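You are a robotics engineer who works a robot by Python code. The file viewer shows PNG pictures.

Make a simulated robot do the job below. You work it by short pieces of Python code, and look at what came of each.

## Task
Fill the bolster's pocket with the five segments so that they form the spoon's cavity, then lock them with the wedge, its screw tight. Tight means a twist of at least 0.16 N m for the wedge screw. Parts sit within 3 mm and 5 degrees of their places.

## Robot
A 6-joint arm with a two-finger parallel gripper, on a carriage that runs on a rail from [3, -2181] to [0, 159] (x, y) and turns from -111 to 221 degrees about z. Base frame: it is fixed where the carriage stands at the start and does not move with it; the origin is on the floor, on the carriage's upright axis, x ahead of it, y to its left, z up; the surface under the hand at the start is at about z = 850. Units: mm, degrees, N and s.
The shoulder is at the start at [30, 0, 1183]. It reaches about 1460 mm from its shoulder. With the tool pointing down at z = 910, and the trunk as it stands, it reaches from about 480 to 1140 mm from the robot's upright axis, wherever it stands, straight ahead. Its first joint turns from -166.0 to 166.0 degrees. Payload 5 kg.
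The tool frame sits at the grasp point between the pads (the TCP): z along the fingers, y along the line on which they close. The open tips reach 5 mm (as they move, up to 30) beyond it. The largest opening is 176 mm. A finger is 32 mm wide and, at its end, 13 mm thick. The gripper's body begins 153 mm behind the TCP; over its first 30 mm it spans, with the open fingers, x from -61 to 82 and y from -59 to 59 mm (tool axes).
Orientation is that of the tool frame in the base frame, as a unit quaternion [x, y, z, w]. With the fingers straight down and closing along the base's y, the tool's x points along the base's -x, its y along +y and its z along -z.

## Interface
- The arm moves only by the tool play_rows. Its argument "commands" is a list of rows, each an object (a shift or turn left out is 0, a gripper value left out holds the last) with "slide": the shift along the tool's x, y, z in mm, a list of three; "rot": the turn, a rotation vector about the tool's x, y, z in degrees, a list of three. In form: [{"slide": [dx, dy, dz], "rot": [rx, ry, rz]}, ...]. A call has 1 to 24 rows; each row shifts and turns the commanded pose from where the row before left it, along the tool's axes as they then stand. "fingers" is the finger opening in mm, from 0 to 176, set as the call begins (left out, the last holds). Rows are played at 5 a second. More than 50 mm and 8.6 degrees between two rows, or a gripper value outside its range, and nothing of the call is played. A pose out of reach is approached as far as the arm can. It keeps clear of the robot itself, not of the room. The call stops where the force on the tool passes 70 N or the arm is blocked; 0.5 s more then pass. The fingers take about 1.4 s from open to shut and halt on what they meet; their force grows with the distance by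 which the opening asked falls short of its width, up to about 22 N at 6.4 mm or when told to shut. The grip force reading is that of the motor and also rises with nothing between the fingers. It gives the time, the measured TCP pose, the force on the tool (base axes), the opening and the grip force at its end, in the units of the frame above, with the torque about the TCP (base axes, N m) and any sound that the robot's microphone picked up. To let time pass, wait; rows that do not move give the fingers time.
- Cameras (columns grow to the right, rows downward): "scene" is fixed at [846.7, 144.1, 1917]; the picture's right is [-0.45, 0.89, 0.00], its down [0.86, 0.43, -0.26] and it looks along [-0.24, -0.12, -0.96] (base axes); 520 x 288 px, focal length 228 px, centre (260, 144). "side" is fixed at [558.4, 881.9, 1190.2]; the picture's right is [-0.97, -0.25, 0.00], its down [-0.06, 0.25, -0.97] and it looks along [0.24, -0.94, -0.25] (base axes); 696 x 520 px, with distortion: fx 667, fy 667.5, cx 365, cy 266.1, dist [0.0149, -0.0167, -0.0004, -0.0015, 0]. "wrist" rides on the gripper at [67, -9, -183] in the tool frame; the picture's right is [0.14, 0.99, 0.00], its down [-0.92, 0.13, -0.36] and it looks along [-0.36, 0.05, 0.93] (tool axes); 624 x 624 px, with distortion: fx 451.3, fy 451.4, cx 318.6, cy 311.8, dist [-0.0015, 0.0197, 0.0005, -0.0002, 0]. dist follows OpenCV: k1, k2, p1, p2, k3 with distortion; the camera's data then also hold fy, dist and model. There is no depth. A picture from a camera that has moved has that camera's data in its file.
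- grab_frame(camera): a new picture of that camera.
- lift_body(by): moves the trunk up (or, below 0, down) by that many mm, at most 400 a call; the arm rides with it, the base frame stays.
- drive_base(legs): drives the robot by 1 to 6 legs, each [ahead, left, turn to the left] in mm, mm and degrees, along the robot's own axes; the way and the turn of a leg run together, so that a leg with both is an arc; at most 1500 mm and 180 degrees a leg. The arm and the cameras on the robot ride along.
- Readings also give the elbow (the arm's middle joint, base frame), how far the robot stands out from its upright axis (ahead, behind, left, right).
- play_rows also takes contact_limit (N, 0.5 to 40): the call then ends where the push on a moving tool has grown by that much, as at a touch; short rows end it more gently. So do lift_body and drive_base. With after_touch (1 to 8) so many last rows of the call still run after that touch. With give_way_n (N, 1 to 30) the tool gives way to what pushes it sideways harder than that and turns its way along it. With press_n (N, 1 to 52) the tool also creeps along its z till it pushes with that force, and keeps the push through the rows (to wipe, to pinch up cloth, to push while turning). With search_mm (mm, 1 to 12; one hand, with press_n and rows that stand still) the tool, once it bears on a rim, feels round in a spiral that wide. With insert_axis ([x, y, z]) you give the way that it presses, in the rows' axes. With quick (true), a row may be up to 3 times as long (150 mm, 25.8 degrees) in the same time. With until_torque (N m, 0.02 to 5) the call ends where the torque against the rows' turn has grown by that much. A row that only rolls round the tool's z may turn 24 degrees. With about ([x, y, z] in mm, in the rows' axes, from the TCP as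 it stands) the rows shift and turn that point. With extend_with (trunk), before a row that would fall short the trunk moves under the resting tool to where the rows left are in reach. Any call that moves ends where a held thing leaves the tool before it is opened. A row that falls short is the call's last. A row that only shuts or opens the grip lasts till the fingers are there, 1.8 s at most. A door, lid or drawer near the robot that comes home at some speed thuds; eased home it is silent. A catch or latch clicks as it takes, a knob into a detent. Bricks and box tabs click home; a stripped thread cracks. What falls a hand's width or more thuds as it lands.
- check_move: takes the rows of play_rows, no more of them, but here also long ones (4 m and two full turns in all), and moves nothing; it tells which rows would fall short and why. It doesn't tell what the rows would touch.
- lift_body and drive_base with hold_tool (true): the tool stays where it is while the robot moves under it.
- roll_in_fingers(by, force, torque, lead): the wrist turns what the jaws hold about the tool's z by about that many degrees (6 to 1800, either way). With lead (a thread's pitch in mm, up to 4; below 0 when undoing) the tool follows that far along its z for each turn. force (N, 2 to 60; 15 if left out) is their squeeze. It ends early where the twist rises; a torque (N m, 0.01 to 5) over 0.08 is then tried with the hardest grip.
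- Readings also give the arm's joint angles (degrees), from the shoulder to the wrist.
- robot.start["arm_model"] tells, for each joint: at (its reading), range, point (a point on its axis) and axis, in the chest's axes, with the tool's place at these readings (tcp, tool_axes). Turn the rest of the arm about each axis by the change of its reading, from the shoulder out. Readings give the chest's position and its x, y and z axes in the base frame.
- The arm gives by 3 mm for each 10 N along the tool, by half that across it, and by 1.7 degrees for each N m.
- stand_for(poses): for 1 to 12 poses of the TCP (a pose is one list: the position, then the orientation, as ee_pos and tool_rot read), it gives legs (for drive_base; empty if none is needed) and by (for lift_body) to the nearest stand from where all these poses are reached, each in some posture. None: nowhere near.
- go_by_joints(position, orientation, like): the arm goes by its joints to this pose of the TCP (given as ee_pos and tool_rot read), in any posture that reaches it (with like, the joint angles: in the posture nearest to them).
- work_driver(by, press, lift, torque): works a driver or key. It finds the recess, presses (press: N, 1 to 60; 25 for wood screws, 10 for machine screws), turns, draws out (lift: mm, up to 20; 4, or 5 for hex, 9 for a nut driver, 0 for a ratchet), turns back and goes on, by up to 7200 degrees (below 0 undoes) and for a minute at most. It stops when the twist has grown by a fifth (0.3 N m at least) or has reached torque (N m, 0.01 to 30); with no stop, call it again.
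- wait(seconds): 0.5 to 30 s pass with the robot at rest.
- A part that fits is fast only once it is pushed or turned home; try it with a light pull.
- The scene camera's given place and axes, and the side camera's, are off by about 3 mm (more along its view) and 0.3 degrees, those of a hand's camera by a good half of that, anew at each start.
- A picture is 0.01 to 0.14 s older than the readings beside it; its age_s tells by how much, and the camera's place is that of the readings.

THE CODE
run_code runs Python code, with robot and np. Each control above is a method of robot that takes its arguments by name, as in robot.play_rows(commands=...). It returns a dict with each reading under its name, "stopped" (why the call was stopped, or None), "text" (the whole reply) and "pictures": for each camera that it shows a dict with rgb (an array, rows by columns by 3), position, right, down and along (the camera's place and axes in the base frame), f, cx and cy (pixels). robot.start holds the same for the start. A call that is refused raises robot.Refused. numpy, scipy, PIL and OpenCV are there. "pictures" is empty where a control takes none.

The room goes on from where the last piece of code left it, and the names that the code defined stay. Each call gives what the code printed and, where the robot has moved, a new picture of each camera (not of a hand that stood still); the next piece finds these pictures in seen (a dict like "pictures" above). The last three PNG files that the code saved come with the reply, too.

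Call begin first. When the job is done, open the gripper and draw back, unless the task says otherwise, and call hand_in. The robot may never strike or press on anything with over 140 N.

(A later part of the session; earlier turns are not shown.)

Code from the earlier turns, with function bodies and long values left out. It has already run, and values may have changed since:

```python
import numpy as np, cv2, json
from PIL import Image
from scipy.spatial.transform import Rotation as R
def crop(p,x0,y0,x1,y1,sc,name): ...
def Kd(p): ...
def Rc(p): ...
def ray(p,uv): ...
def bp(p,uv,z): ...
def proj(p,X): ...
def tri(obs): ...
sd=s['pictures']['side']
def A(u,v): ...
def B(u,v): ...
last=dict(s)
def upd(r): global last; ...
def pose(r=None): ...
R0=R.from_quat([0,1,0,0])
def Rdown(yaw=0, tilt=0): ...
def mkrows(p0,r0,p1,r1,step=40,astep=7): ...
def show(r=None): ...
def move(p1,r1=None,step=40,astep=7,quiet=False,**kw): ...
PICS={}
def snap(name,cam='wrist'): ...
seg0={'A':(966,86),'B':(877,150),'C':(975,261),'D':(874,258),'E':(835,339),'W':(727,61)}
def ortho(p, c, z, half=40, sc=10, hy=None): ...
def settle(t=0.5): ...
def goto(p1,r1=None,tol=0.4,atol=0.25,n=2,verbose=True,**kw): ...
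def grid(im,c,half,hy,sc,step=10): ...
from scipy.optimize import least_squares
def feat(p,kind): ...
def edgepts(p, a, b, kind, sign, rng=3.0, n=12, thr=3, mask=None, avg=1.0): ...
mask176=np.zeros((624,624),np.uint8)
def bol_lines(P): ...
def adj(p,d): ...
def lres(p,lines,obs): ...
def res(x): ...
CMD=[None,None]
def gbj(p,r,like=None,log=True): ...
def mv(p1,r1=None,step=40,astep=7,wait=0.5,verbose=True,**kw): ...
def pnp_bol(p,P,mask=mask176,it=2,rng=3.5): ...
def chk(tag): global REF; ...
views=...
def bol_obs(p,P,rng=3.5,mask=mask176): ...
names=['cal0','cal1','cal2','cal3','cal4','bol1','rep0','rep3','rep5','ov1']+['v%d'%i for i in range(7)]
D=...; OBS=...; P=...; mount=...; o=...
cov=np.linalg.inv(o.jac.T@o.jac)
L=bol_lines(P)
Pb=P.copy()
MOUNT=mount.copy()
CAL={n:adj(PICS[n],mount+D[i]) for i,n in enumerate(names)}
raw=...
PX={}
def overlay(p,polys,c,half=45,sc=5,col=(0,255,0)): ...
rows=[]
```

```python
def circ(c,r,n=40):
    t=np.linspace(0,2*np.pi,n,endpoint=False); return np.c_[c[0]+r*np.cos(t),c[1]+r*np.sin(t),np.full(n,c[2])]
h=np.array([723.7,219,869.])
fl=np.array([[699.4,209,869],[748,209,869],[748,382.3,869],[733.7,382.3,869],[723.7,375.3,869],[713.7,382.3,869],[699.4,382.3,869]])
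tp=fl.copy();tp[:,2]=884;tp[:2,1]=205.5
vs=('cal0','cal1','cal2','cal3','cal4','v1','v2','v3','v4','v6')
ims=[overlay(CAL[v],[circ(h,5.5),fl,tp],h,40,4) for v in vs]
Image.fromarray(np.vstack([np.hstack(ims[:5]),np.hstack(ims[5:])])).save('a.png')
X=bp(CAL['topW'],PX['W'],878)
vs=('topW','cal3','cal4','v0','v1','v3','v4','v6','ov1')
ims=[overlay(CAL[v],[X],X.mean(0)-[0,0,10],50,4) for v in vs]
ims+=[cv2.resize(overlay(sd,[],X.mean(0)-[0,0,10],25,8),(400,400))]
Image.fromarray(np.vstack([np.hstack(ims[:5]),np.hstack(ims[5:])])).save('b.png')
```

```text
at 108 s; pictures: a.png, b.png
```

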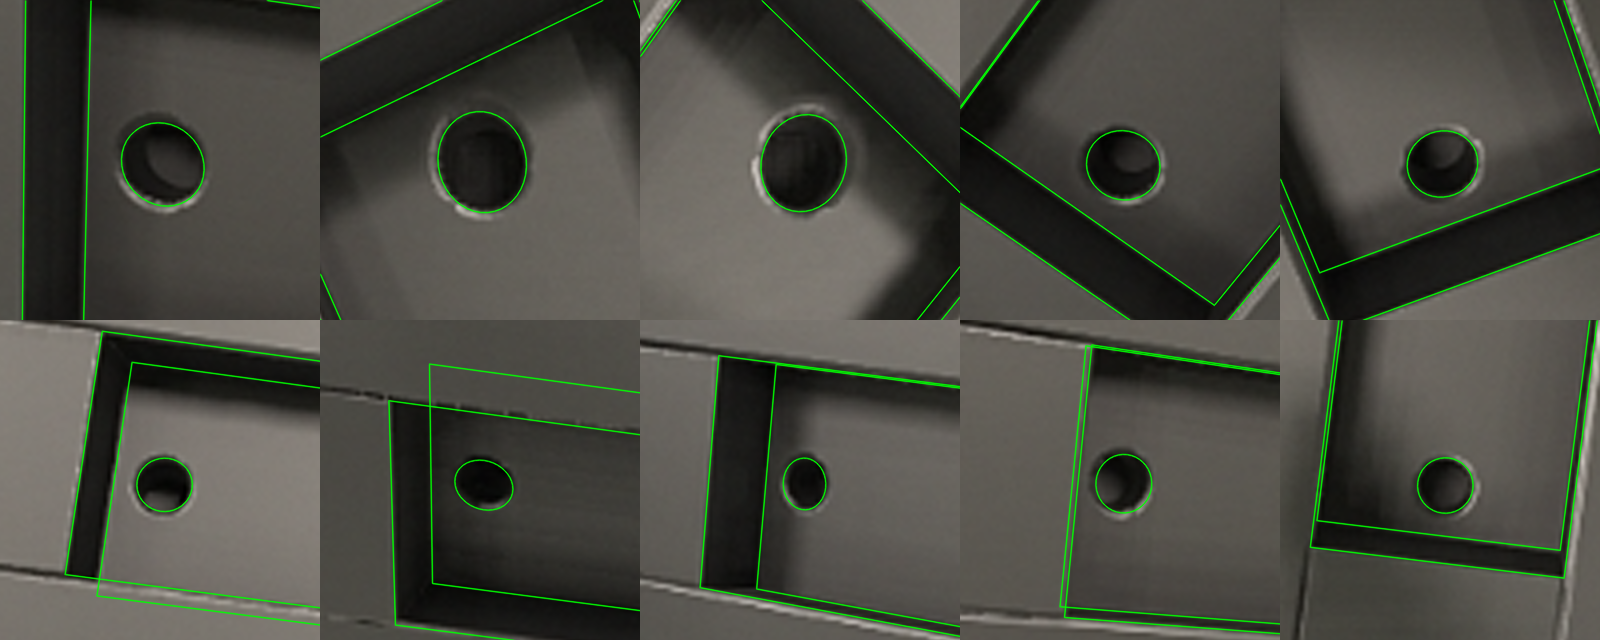

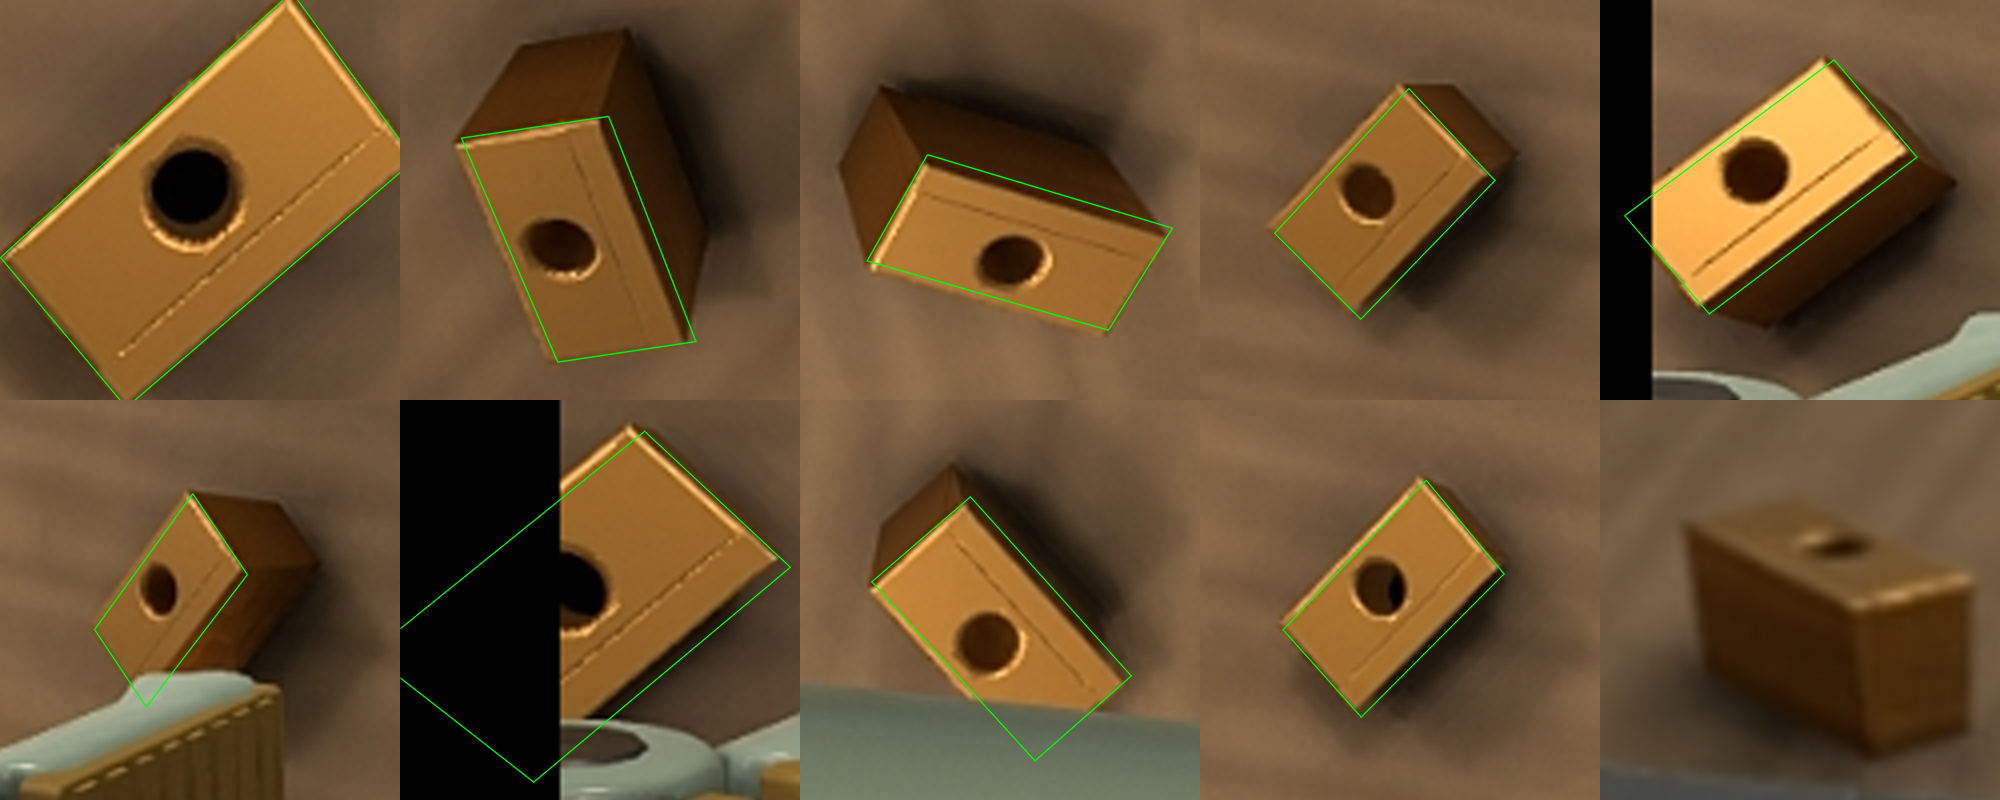

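```python
def fingers(w,n=4):
    return upd(robot.play_rows(commands=[{'slide':[0,0,0]}]*n,fingers=float(w)))
CMD[0],CMD[1]=np.array([724,250,1030.]),Rdown(-90,20)
mv([724,290,1000],Rdown(-90),fingers=52)
gbj([723.7,290,935],Rdown(-90));settle();show()
p=snap('f52')
r=upd(robot.play_rows(commands=[{'slide':[0,0,1.5]}]*20,contact_limit=3));show();print(r['text'])
settle();show()
p=snap('f52t')
```

```text
t 110.3 pos [723.8 288.1 999.4] rpy [ -0.24  -0.24 -89.92] F [0.8, 0.8, -0.1] M [0.03, -0.01, 0.05] open 51.6 gf 0.2 stop None 
t 112.0 pos [724.4 289.8 936.1] rpy [ -0.32  -0.16 -89.92] F [0.5, 0.3, 0.3] M [0.02, 0.02, -0.02] open 51.6 gf 0.1 stop None 
t 115.7 pos [725.  289.5 913.6] rpy [ -0.32  -0.16 -89.92] F [0.1, 0.4, -0.3] M [-0.01, -0.05, -0.01] open 51.6 gf 0.1 stop stopped in row 16: the force on the tool changed by as much as was asked; the commanded pose now lies on the row's line, as far along as the tool got 
time_s: 115.7
ee_pos: [725.0, 289.5, 913.6]
tool_rot: [0.707, 0.708, -0.003, -0.001]
ft_force: [0.1, 0.4, -0.3]
moment: [-0.01, -0.05, -0.01]
opening: 51.6
finger_force: 0.1
joint angles: [-22.7, 42.8, 0.0, 106.6, -0.1, 30.8, 112.6]
elbow: [469.2, 182.6, 1629.6]
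joints allow a turn about the tool's z of: [60.0, -280.0]
trunk travel left (down, up): [-150.0, 200.0]
robot x, y, heading: [-1.7, 3.6, -0.1]
stands out: [794.0, 247.0, 389.0, 2412.0]
chest position: [0.2, -0.2, 1183.1]
chest axes: [[1.0, 0.0, 0.0], [0.0, 1.0, 0.0], [0.0, 0.0, 1.0]]
stopped in row 16: the force on the tool changed by as much as was asked; the commanded pose now lies on the row's line, as far along as the tool got
t 116.2 pos [725.1 289.5 913.7] rpy [ -0.32  -0.16 -89.92] F [-1.0, 0.2, -0.1] M [0.03, 0.04, 0.01] open 51.6 gf 0.2 stop None
at 116 s; pictures: scene, wrist, side
```

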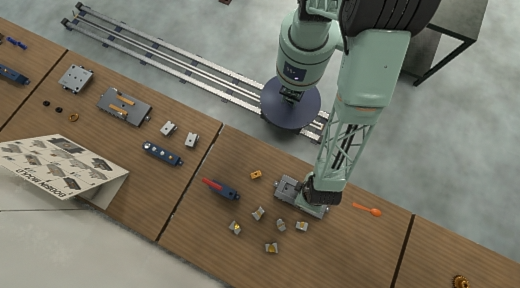

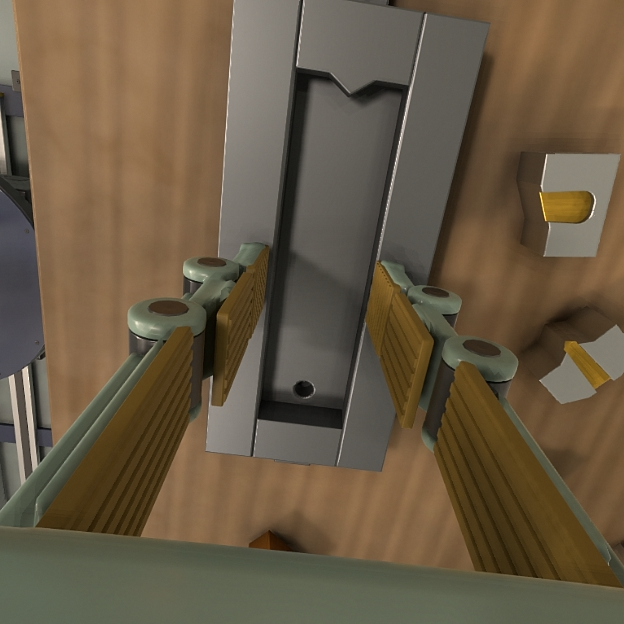

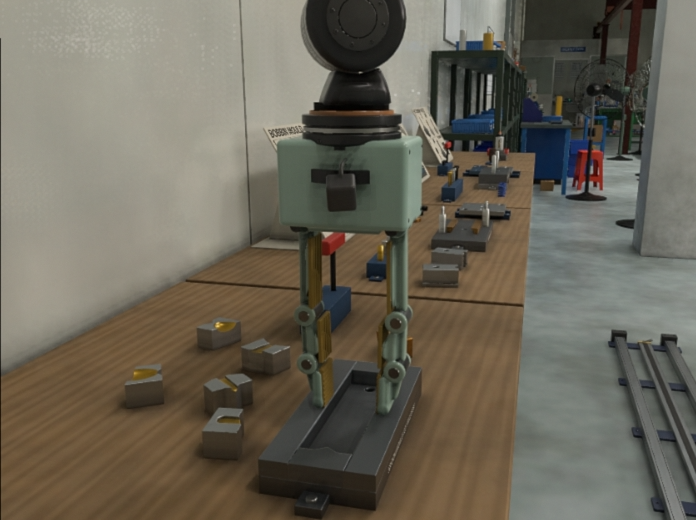

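```python
r=upd(robot.play_rows(commands=[{'slide':[0,0,0.5]}]*3+[{'slide':[0,0,0]}]*3));show()
q,ob=pnp_bol(adj(snap('tmp'),MOUNT),Pb,mask=None)
CMD[0],CMD[1]=pose()
mv([723.7,290,960],Rdown(-90))
# hand-eye
HE_t=np.mean([PICS[n]['cmd'][1].inv().apply(CAL[n]['position']-PICS[n]['cmd'][0]) for n in CAL if n[0]=='v'],0)
HE_R=R.from_rotvec(np.mean([(PICS[n].get('cmd',PICS[n]['ee'])[1].inv()*R.from_matrix(Rc(CAL[n]))).as_rotvec() for n in names],0))
print(HE_t,HE_R.as_rotvec(degrees=True))
def camat(p,pos,rot):
    q=dict(p);q['position']=np.array(pos,float)+rot.apply(HE_t);M=(rot*HE_R).as_matrix();q['right'],q['down'],q['along']=M.T;return q
def toolcam(p): return camat(p,np.zeros(3),R.identity())
tc=toolcam(PICS['f52'])
pads=[np.array([[16,s*26,30],[-16,s*26,30],[-16,s*26,-15],[16,s*26,-15]]) for s in(1,-1)]
Image.fromarray(overlay(tc,pads,[0,0,10],130,4)).save('a.png')
```

```text
t 117.5 pos [725.1 289.5 913.5] rpy [ -0.16  -0.16 -89.92] F [0.2, -0.4, 1.8] M [0.03, -0.06, 0.02] open 51.6 gf 0.0 stop None 
t 118.9 pos [722.8 290.2 957. ] rpy [  0.24   0.08 -90.32] F [0.4, -0.3, 0.5] M [0.03, 0.0, 0.05] open 51.6 gf 0.1 stop None 
[  66.97   -9.91 -184.62] [-17.43 -14.97  81.1 ]
at 119 s; pictures: scene, wrist, side, a.png
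```

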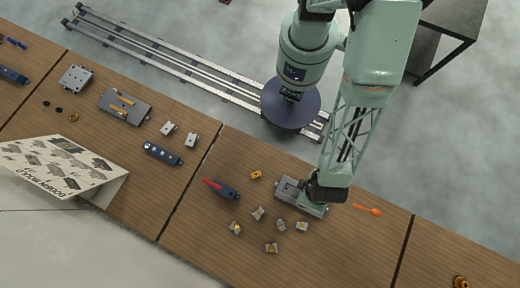

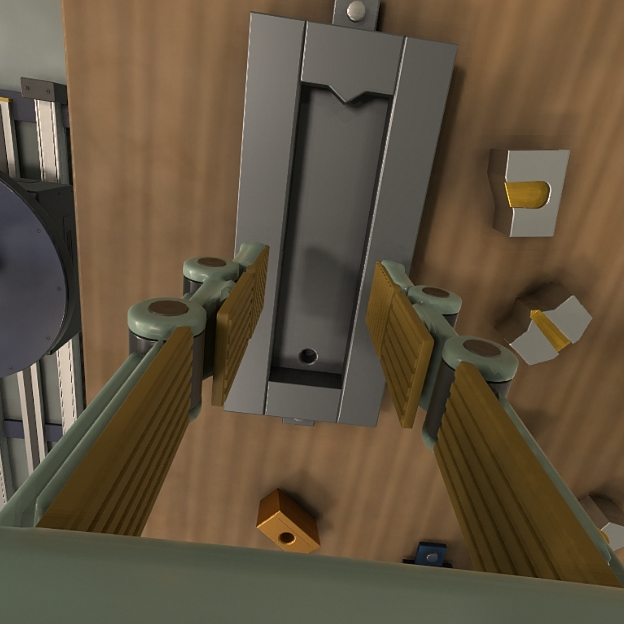

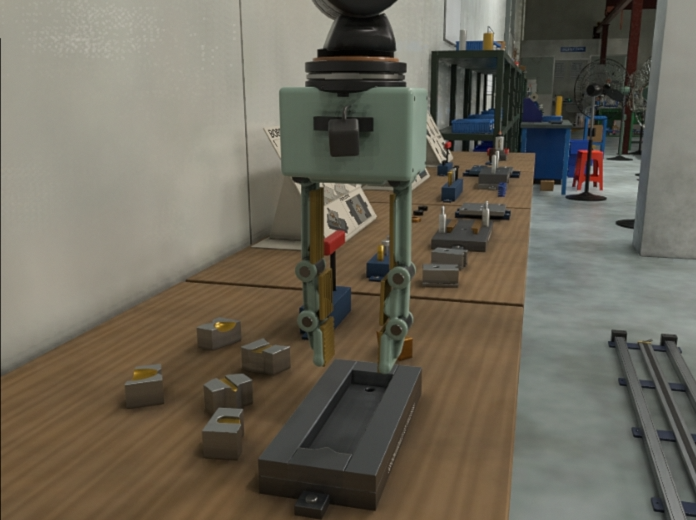

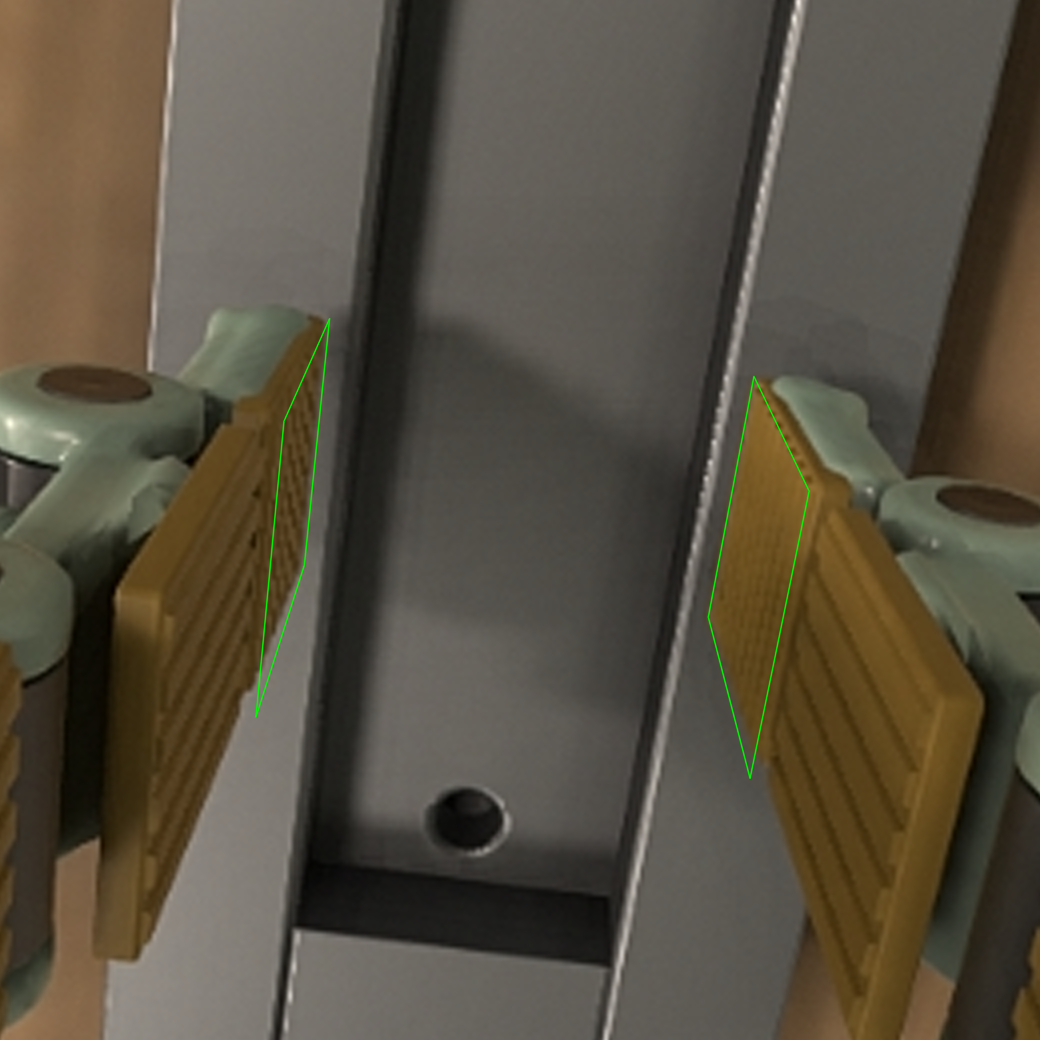

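```python
def poly_lines(V,z,trim=1.5):
    V=np.asarray(V)[:,:2]
    area=np.sum(V[:,0]*np.roll(V[:,1],-1)-np.roll(V[:,0],-1)*V[:,1])
    out=[]
    for i in range(len(V)):
        a,b=V[i],V[(i+1)%len(V)]
        if area<0: a,b=b,a
        t=(b-a)/np.linalg.norm(b-a)
        out.append((np.r_[a+t*trim,z],np.r_[b-t*trim,z]))
    return out   # normal (z x t) points inward
def gray_inside(p,uvs,lines_ab):
    return None
def poly_obs(p,V,z,rng=2.0,mask=None,kind='blue',thr=12):
    out=[]
    for a,b in poly_lines(V,z):
        n=max(2,int(np.linalg.norm(b-a)/2))
        e=edgepts(p,a,b,kind,1,rng=rng,n=n,mask=mask,thr=thr,avg=0.6)
        if len(e) and kind=='blue':
            nn=np.cross([0,0,1],b-a);nn/=np.linalg.norm(nn)
            X=np.atleast_2d(bp(p,e,z))+nn*1.5
            uv=np.round(proj(p,X)).astype(int)
            ch=feat(p,'chroma')[uv[:,1].clip(0,623),uv[:,0].clip(0,623)]
            e=e[ch<30]
        out.append(e)
    return out
SEG={}
for n in 'ACDBE':
    V=bp(CAL['top'+n],PX[n],880.5)[:,:2]; z=880.5
    vs=['top'+n]+[v for v in ['cal0','cal1','cal2','cal3','bol1','rep0','ov1','v0','v1','v2','v3','v4','v5','v6']]
    off=np.zeros(2)
    for it in range(2):
        ob={v:poly_obs(CAL[v],V+(off if v[0]=='t' else 0),z,rng=2.5 if it==0 else 1.2,mask=mask176) for v in vs}
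        V0=V.copy()
        def f(x):
            VV=x[3:].reshape(-1,2)
            return np.concatenate([lres(CAL[v],poly_lines(VV+(x[1:3] if v[0]=='t' else 0),x[0]),ob[v])*(2 if v[0]=='t' else 1) for v in vs]+[(VV-V0).ravel()*0.2])
        oo=least_squares(f,np.r_[z,off,V.ravel()],loss='soft_l1',f_scale=0.4)
        z=oo.x[0];off=oo.x[1:3];V=oo.x[3:].reshape(-1,2)
    SEG[n]=dict(V=V,z=z)
    print(n,'z',round(z,2),'off',off,'rms',round(np.std(oo.fun),2),len(oo.fun))
sides={'A':((0,6),(1,2)),'C':((0,6),(4,5)),'D':((8,0),(5,4)),'B':((1,0),(4,5)),'E':((5,0),(4,3))}
for n,(s1,s2) in sides.items():
    V=SEG[n]['V']; d=(V[s1[1]]-V[s1[0]])+(V[s2[1]]-V[s2[0]]); hd=np.degrees(np.arctan2(d[1],d[0]))
    v=d/np.linalg.norm(d);u=np.array([v[1],-v[0]])
    loc=np.c_[V@u,V@v]
    uc=loc[list(s1+s2),0].mean(); vf=min(loc[s1[1],1],loc[s2[1],1])
    SEG[n].update(hd=hd,loc=loc-[uc,vf],org=uc*u+vf*v)
    print(n,'heading',round(hd,2),'org',SEG[n]['org']);print((loc-[uc,vf]).T)
```

```text
A z 879.27 off [1.18 0.01] rms 0.19 326
C z 879.06 off [0.92 0.89] rms 0.18 383
D z 879.43 off [0.83 0.23] rms 0.26 616
B z 879.46 off [0.25 0.33] rms 0.26 748
E z 879.52 off [0.2  0.16] rms 0.27 902
A heading -12.22 org [987.14  86.78]
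[[ 23.83 -23.83 -23.89 -10.14  -0.01  10.09  23.89]
 [-37.34 -25.69   0.     0.14  -6.99   0.1    0.03]]
C heading 33.03 org [982.93 269.05]
[[ 23.8    9.88  -0.63 -10.15 -23.8  -23.83  23.83]
 [-27.52 -27.62 -20.72 -27.46 -27.52  11.95   0.  ]]
D heading 142.5 org [865.23 269.02]
[[-23.93 -10.     0.16  10.14  23.93  23.86  10.26 -10.13 -23.86]
 [  0.11   0.26   6.93  -0.01   0.   -21.64 -28.61 -28.33 -21.42]]
B heading -113.71 org [866.72 136.05]
[[ 23.92  24.05   9.2  -10.7  -24.05 -23.92  -9.83  10.18]
 [  0.   -30.42 -30.5  -38.53 -38.45   0.19  -6.84  -6.87]]
E heading -172.32 org [827.51 341.63]
[[-23.87  -7.15   9.82  23.87  23.88 -23.88]
 [  0.     0.22   7.9    8.06 -25.82 -25.39]]
at 119 s; pictures: none, as the robot has not moved
```

```python
def segworld(n,org,hd,z):
    v=np.array([np.cos(np.radians(hd)),np.sin(np.radians(hd))]);u=np.array([v[1],-v[0]])
    L=SEG[n]['loc'];return np.c_[np.array(org)+L[:,:1]*u+L[:,1:]*v,np.full(len(L),z)]
def fingermask(p,w):
    tc=toolcam(p);m=np.zeros((624,624),np.uint8)
    for s_ in(1,-1):
        for (y0,y1,z0,z1,xw) in [(w/2-0.3,w/2+14,-15,31,17),(w/2,w/2+30,-140,-5,22)]:
            pts=np.array([[x,s_*y,z] for x in(-xw,xw) for y in(y0,y1) for z in(z0,z1)])
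            cv2.fillConvexPoly(m,cv2.convexHull(np.round(proj(tc,pts)).astype(np.int32)),1)
    cv2.fillPoly(m,[np.array([(0,520),(624,580),(624,624),(0,624)])],1)
    return m
def fit_seg(p,n,org,hd,z,mask=None,freez=False,rngs=(3,1.2)):
    x=np.array([org[0],org[1],hd,z],float)
    for rng in rngs:
        ob=poly_obs(p,segworld(n,x[:2],x[2],0),x[3],rng=rng,mask=mask)
        x0=x.copy()
        f=lambda y:np.r_[lres(p,poly_lines(segworld(n,y[:2],y[2],0),y[3]),ob),(y[3]-z)*(0.1 if freez else 50),(y[:3]-x0[:3])*0.05]
        oo=least_squares(f,x,loss='soft_l1',f_scale=0.4);x=oo.x
    return x,np.std(oo.fun),[len(e) for e in ob]
def wrap(a): return (a+180)%360-180
GV=-17.5; ZT=879.4; GZ=ZT-11+30
def grasp_pose(n,flip):
    S=SEG[n];hd=S['hd'];v=np.array([np.cos(np.radians(hd)),np.sin(np.radians(hd))])
    g=S['org']+GV*v
    return np.r_[g,GZ],(wrap(hd+180) if flip else hd)
def travel(p1,yaw1,zs=1010,**kw):
    # up, over (turning without passing +-180), down to p1 by joints
    p0=CMD[0].copy(); y0=(CMD[1]*R0.inv()).as_euler('xyz',degrees=True)[2]
    zs=max(zs,p1[2])
    if p0[2]<zs-1: 
        r=mv([p0[0],p0[1],zs],wait=0,verbose=False)
        if r['stopped']: show();return r
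    p0=CMD[0].copy();p1=np.array(p1,float);top=np.array([p1[0],p1[1],zs])
    k=int(abs(yaw1-y0)//120)+1
    for i in range(1,k+1):
        r=mv(p0+(top-p0)*i/k,Rdown(y0+(yaw1-y0)*i/k),wait=0,verbose=False,step=30,astep=6,**kw)
        if r['stopped']: show();return r
    r=gbj(p1,Rdown(yaw1));settle();show()
    return r
def cmdcam(p):
    # blend of the commanded pose and the picture's own pose
    a=camat(p,CMD[0],CMD[1]);b=adj(p,MOUNT)
    a['position']=0.6*a['position']+0.4*b['position']
    ra,rb=R.from_matrix(Rc(a)),R.from_matrix(Rc(b))
    M=(ra*R.from_rotvec((ra.inv()*rb).as_rotvec()*0.4)).as_matrix();a['right'],a['down'],a['along']=M.T
    return a
def pregrasp(n,flip):
    g,yaw=grasp_pose(n,flip)
    travel(g+[0,0,25],yaw,fingers=70)
    p=cmdcam(snap('pre'+n));S=SEG[n]
    x,rms,cnt=fit_seg(p,n,S['org'],S['hd'],ZT,fingermask(p,70))
    print('fit',x,rms,cnt,'was',S['org'],S['hd'])
    X=segworld(n,x[:2],x[2],x[3])
    Image.fromarray(overlay(p,[X],X.mean(0),100,4)).save('a.png')
    return x
xA=pregrasp('A',False)
```

```text
t 124.3 pos [969.7  90.  923.5] rpy [  0.01  -0.11 -12.29] F [-0.4, -0.6, 0.8] M [-0.03, -0.06, -0.04] open 69.5 gf 0.0 stop None 
fit [988.73  87.26 -12.09 879.4 ] 0.14461680123053025 [7, 11, 5, 4, 4, 5, 17] was [987.14  86.78] -12.217523499302581
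at 124 s; pictures: scene, wrist, side, a.png
```

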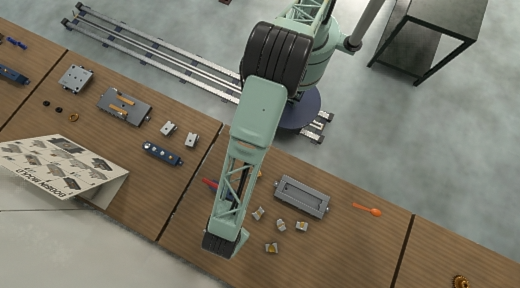

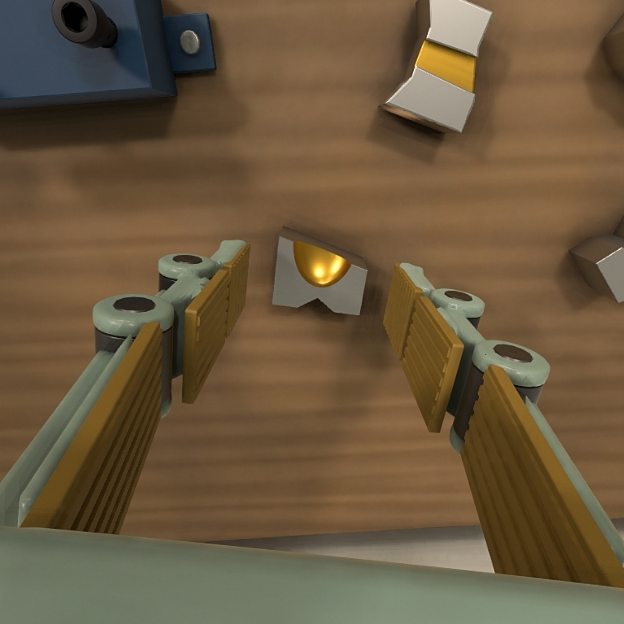

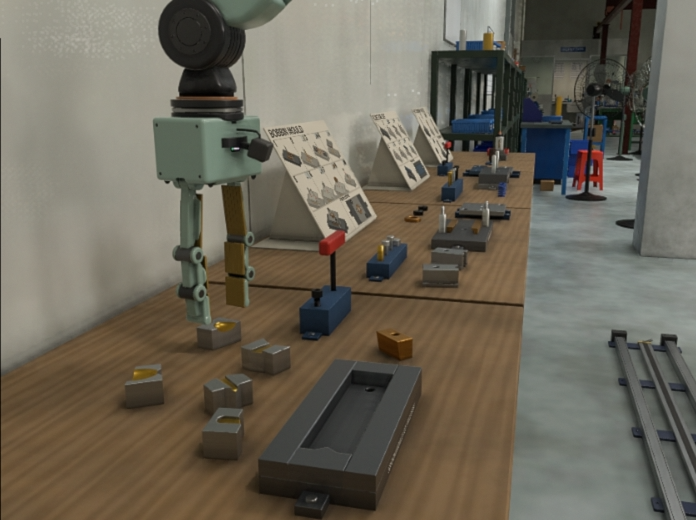

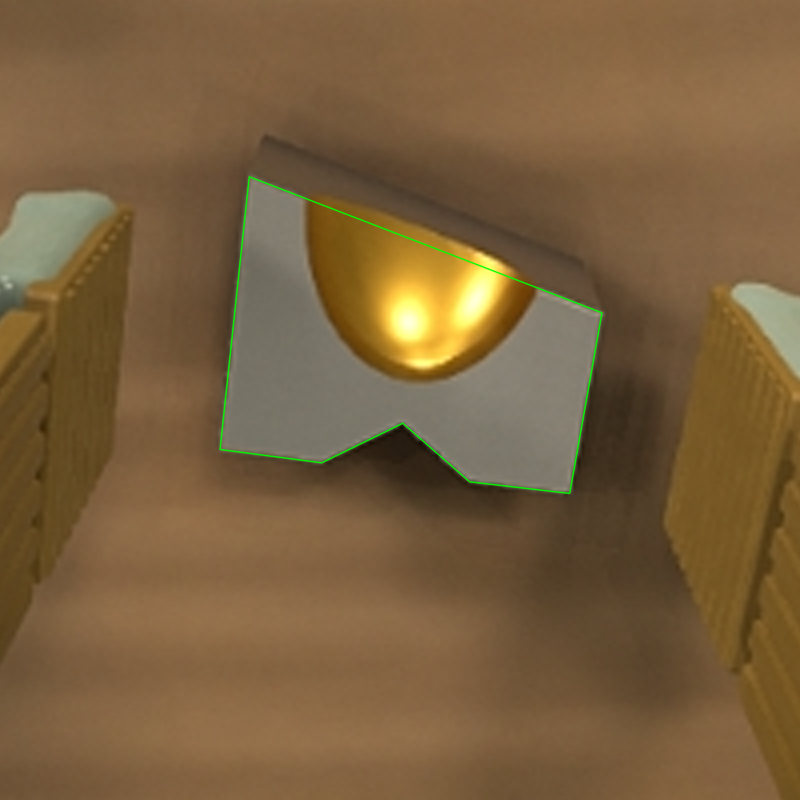

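```python
HELD={}
def fit_held(n,flip,tag=None):
    p=snap(tag or 'held'+n); c=camat(p,[0,0,0],Rdown(0))
    org=[GV if flip else -GV,0]; hd=180 if flip else 0
    x,rms,cnt=fit_seg(c,n,org,hd,-19,None,freez=False,rngs=(2.5,1.0))
    x2,rms2,_=fit_seg(c,n,x[:2],x[2],-19,None,freez=True,rngs=(1.0,))
    print('held',x,round(rms,2),cnt,'free z',x2,round(rms2,2))
    HELD[n]=x
    X=segworld(n,x[:2],x[2],x[3])
    return overlay(c,[X],X.mean(0),80,5)
def grasp(n,flip,x):
    S=SEG[n];S['org']=(S['org']+2*x[:2])/3;S['hd']=(S['hd']+x[2])/2
    g,yaw=grasp_pose(n,flip)
    gbj(g,Rdown(yaw));settle();show()
    fingers(52,3);fingers(0,5);show()
    mv(g+[0,0,50],step=10)
    Image.fromarray(fit_held(n,flip)).save('a.png')
grasp('A',False,xA)
```

```text
t 125.7 pos [970.6  91.5 898.5] rpy [  0.01  -0.11 -12.29] F [0.9, 0.2, 0.4] M [-0.01, -0.01, 0.01] open 69.5 gf 0.0 stop None 
t 128.2 pos [970.7  91.8 898.6] rpy [  0.01  -0.11 -12.29] F [-0.4, -1.7, 0.4] M [-0.04, 0.0, -0.02] open 48.2 gf 21.6 stop None 
t 130.2 pos [970.2  90.9 948. ] rpy [  0.01  -0.11 -12.29] F [0.6, -0.4, -3.7] M [0.0, 0.0, -0.02] open 48.2 gf 21.7 stop None 
held [ 18.53  -0.19   0.04 -19.  ] 0.38 [7, 11, 4, 4, 4, 5, 17] free z [ 18.72  -0.17   0.1  -19.54] 0.36
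at 130 s; pictures: scene, wrist, side, a.png
```

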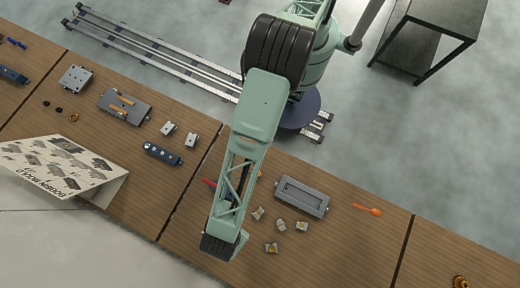

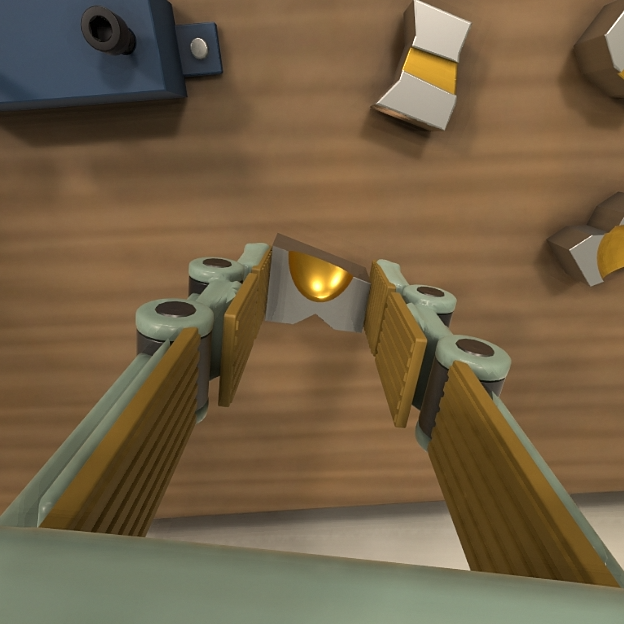

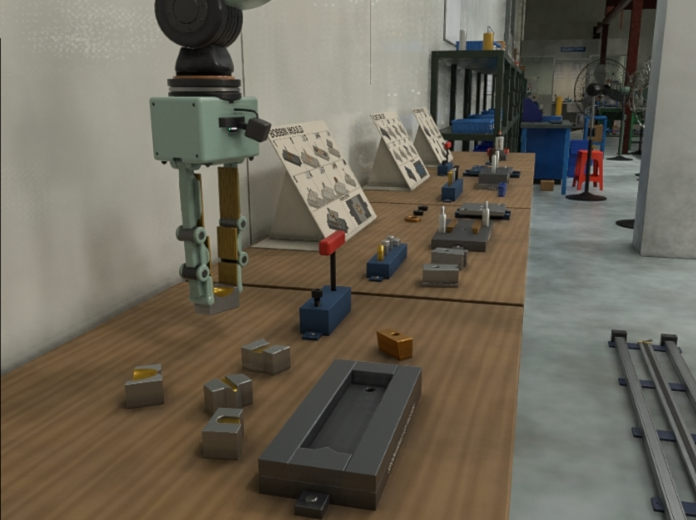

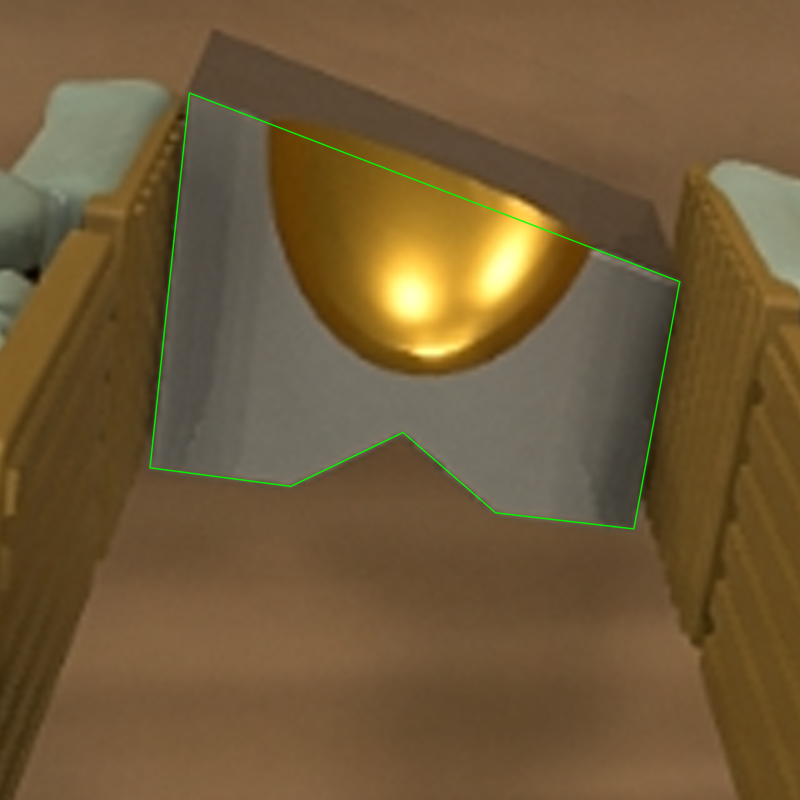

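```python
PLACE={'A':382.3,'C':345.0,'D':317.5,'B':296.0,'E':257.5}
XC=723.7
def place_tcp(n,flip,gap):
    yaw=-90 if flip else 90
    o=R.from_euler('z',yaw,degrees=True).apply([HELD[n][0],HELD[n][1],0])
    return np.array([XC-o[0],PLACE[n]-gap-o[1],0]),yaw
def occl(p,polys):
    m=np.zeros((624,624),np.uint8)
    for X in polys:
        cv2.fillConvexPoly(m,cv2.convexHull(np.round(proj(p,X)).astype(np.int32)),1)
    return m
placed=[]
def prism(X,h): return np.vstack([X,X-[0,0,h]])
def bol_cam(p,w,extra=[]):
    c=cmdcam(p); m=fingermask(p,w)|cv2.dilate(occl(c,[prism(segworld(k,[XC,PLACE[k]],90,898.5),15) for k in placed]+extra),np.ones((5,5),np.uint8))
    d=np.zeros(6);L=bol_lines(Pb)
    for rng in (3,1.2):
        q=adj(c,d);ob=[]
        for i,(a,b,k,sg) in enumerate(L):
            nn=np.cross([0,0,1],b-a);nn/=np.linalg.norm(nn);side=(q['position']-a)@nn
            ok=not((i<4 and side>0) or (i==4 and side<0) or (i>4 and side>0))
            ob.append(edgepts(q,a,b,k,sg,rng=rng,n=40 if i<4 else 6,mask=m,thr=8) if ok else np.zeros((0,2)))
        oo=least_squares(lambda x:np.r_[lres(adj(c,x),L,ob)/0.4,x[:3]/0.7,x[3:]/0.1],d,loss='soft_l1');d=oo.x
    q=adj(c,d)
    Rq=R.from_matrix(Rc(q))*HE_R.inv(); tp=q['position']-Rq.apply(HE_t)
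    print('bol fit',[len(e) for e in ob],round(np.std(oo.fun),2),'tcp',tp,'rpy',(Rq*R0.inv()).as_euler('xyz',degrees=True))
    return q,tp,Rq
def held_world(n,tp,Rq):
    X=segworld(n,HELD[n][:2],HELD[n][2],HELD[n][3])
    return tp+(Rq*R0.inv()).apply(X)
def look_held(n,flip,name='a.png'):
    im=fit_held(n,flip,'tmp');p=PICS['tmp']
    q,tp,Rq=bol_cam(p,48,[prism(held_world(n,*CMD),30)])
    M=Rq*R0.inv()
    org=tp+M.apply([HELD[n][0],HELD[n][1],-19]); bot=tp+M.apply([HELD[n][0]*0.3,HELD[n][1],-49])
    hd=wrap(M.as_euler('xyz',degrees=True)[2]+HELD[n][2])
    print('org',org,'gap',round(PLACE[n]-org[1],2),'bottom centre dx',round(bot[0]-XC,2),'bottom z',round(bot[2],1),'hd',round(hd,2))
    X=held_world(n,tp,Rq)
    Image.fromarray(overlay(q,[X,tp_poly],X.mean(0),110,4)).save(name)
    return org,bot,hd
tp_poly=tp.copy()
def hover(n,flip,gap=3):
    t,yaw=place_tcp(n,flip,gap);t[2]=937
    travel(t,yaw,zs=975)
    return look_held(n,flip)
hover('A',False)
```

```text
t 136.5 pos [723.7 360.5 936. ] rpy [ 0.16 -0.32 89.84] F [-0.6, 0.0, -2.1] M [-0.01, 0.01, 0.0] open 48.2 gf 21.5 stop None 
held [ 18.44  -0.16  -0.12 -19.  ] 0.24 [6, 11, 5, 4, 4, 5, 17] free z [ 18.51  -0.15  -0.11 -19.2 ] 0.24
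bol fit [21, 16, 19, 0, 0, 0, 0, 0, 0] 0.6 tcp [721.9  361.48 936.31] rpy [ 0.13 -0.17 89.96]
org [722.02 379.97 917.36] gap 2.33 bottom centre dx -1.76 bottom z 887.3 hd 89.85
at 137 s; pictures: scene, wrist, side, a.png
```

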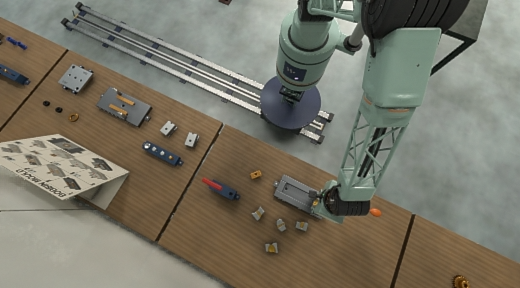

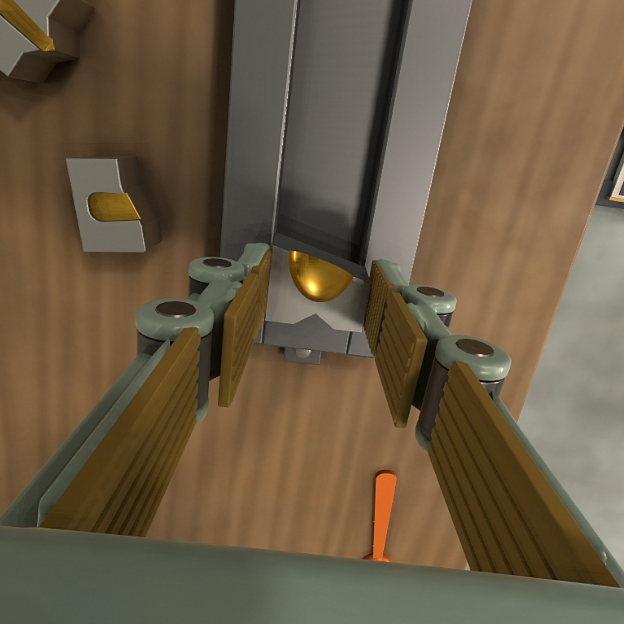

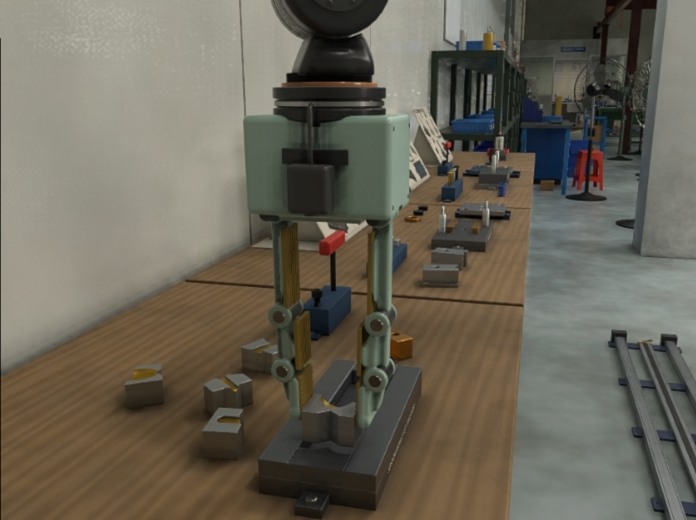

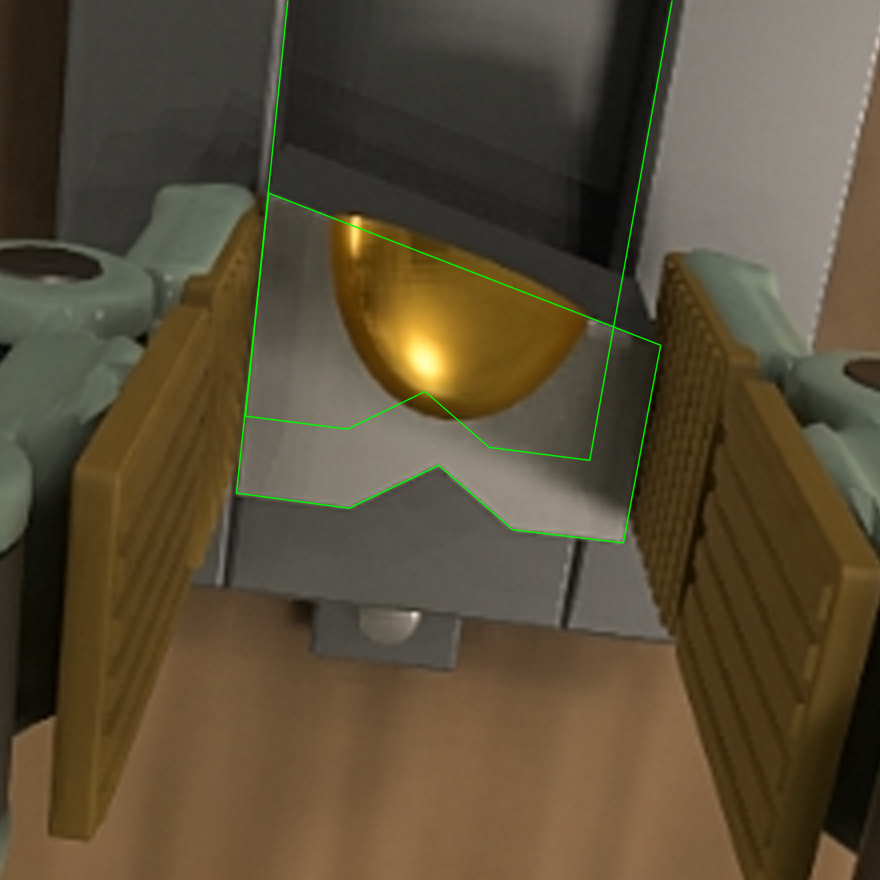

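```python
def align(n,flip,org,bot,hd,gap=3,tol=0.3,it=3):
    for k in range(it):
        dx=XC-bot[0];dy=PLACE[n]-gap-org[1];dh=wrap(90-hd)
        if abs(dx)<tol and abs(dy)<1.2 and abs(dh)<0.4: break
        t=CMD[0]+[dx,dy if abs(dy)>0.6 else 0,0];q=R.from_euler('z',dh if abs(dh)>0.25 else 0,degrees=True)*CMD[1]
        gbj(t,q);settle();show()
        org,bot,hd=look_held(n,flip)
    return org,bot,hd
res_=look_held('A',False)
res_=align('A',False,*res_)
```

```text
held [ 18.44  -0.16  -0.13 -19.  ] 0.24 [6, 11, 5, 4, 4, 5, 17] free z [ 18.5   -0.15  -0.12 -19.18] 0.24
bol fit [21, 17, 19, 0, 0, 0, 0, 0, 0] 0.7 tcp [721.91 361.48 936.31] rpy [ 0.14 -0.17 89.96]
org [722.03 379.97 917.36] gap 2.33 bottom centre dx -1.76 bottom z 887.3 hd 89.83
t 137.7 pos [724.1 360.7 936.7] rpy [ 0.16 -0.32 89.84] F [0.2, 0.0, -3.6] M [-0.02, 0.0, -0.01] open 48.2 gf 21.8 stop None 
held [ 18.43  -0.16  -0.12 -19.  ] 0.24 [6, 11, 5, 4, 4, 5, 17] free z [ 18.5   -0.15  -0.11 -19.2 ] 0.24
bol fit [21, 17, 19, 0, 0, 0, 0, 0, 0] 0.62 tcp [723.88 360.8  936.35] rpy [ 0.12 -0.16 89.99]
org [724.01 379.29 917.4 ] gap 3.01 bottom centre dx 0.24 bottom z 887.4 hd 89.86
at 138 s; pictures: scene, wrist, side, a.png
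```

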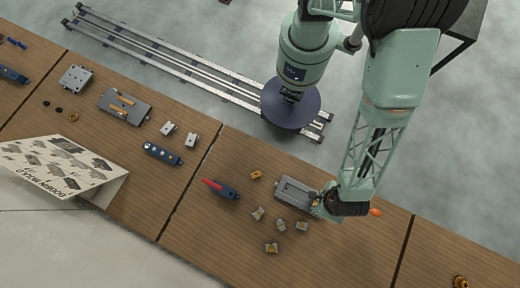

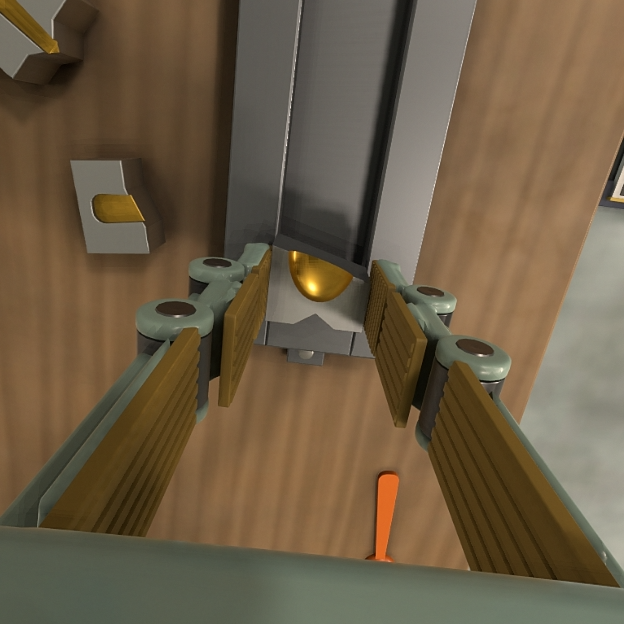

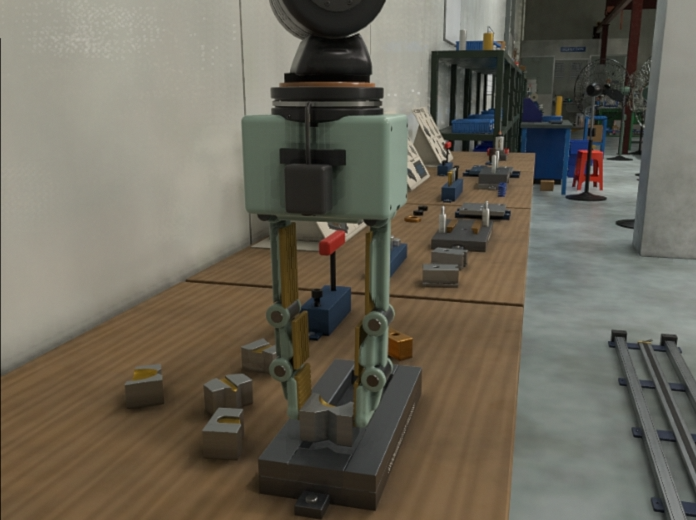

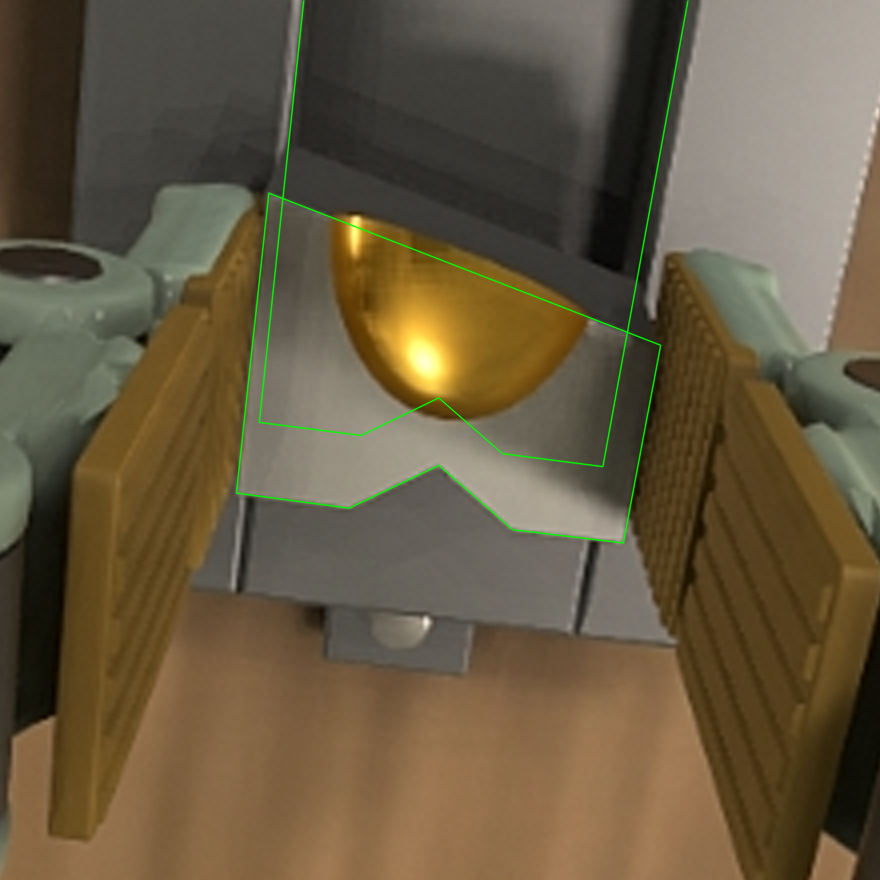

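```python
import re
def rel(d,n=None,step=1.5,hold=0,**kw):
    # shift in base axes, from the commanded pose
    d=np.array(d,float); n=n or int(max(1,np.ceil(np.linalg.norm(d)/step)))
    sl=[float(x) for x in CMD[1].inv().apply(d/n)]
    p0=CMD[0].copy(); m0=pose()[0]
    r=upd(robot.play_rows(commands=[{'slide':sl}]*n+[{'slide':[0,0,0]}]*hold,**kw))
    if r['stopped']:
        t=d/np.linalg.norm(d); CMD[0]=p0+t*((pose()[0]-p0)@t)
    else: CMD[0]=p0+d
    show(); return r
rel([0,0,-23],contact_limit=6); settle(); show()
res_=look_held('A',False)
```

```text
t 139.2 pos [724.2 359.8 934.3] rpy [-0.16  0.   90.  ] F [-0.3, 0.2, 0.1] M [0.0, -0.04, -0.01] open 0.1 gf 17.4 stop stopped in row 6: the held thing left the tool; the commanded pose is now the measured one 
t 139.7 pos [724.2 359.8 933.8] rpy [-0.16  0.   90.  ] F [0.1, -0.9, 0.2] M [0.02, 0.0, -0.02] open 0.1 gf 17.5 stop None 
held [ 16.78   1.85   1.06 -19.  ] 0.25 [0, 0, 3, 0, 0, 2, 5] free z [ 15.5    2.09   1.13 -15.69] 0.29
bol fit [21, 7, 19, 0, 0, 0, 0, 0, 0] 1.09 tcp [723.77 361.82 933.57] rpy [-0.06 -0.04 89.99]
org [721.94 378.61 914.58] gap 3.69 bottom centre dx -1.73 bottom z 884.6 hd 91.06
at 140 s; pictures: scene, wrist, side, a.png
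```

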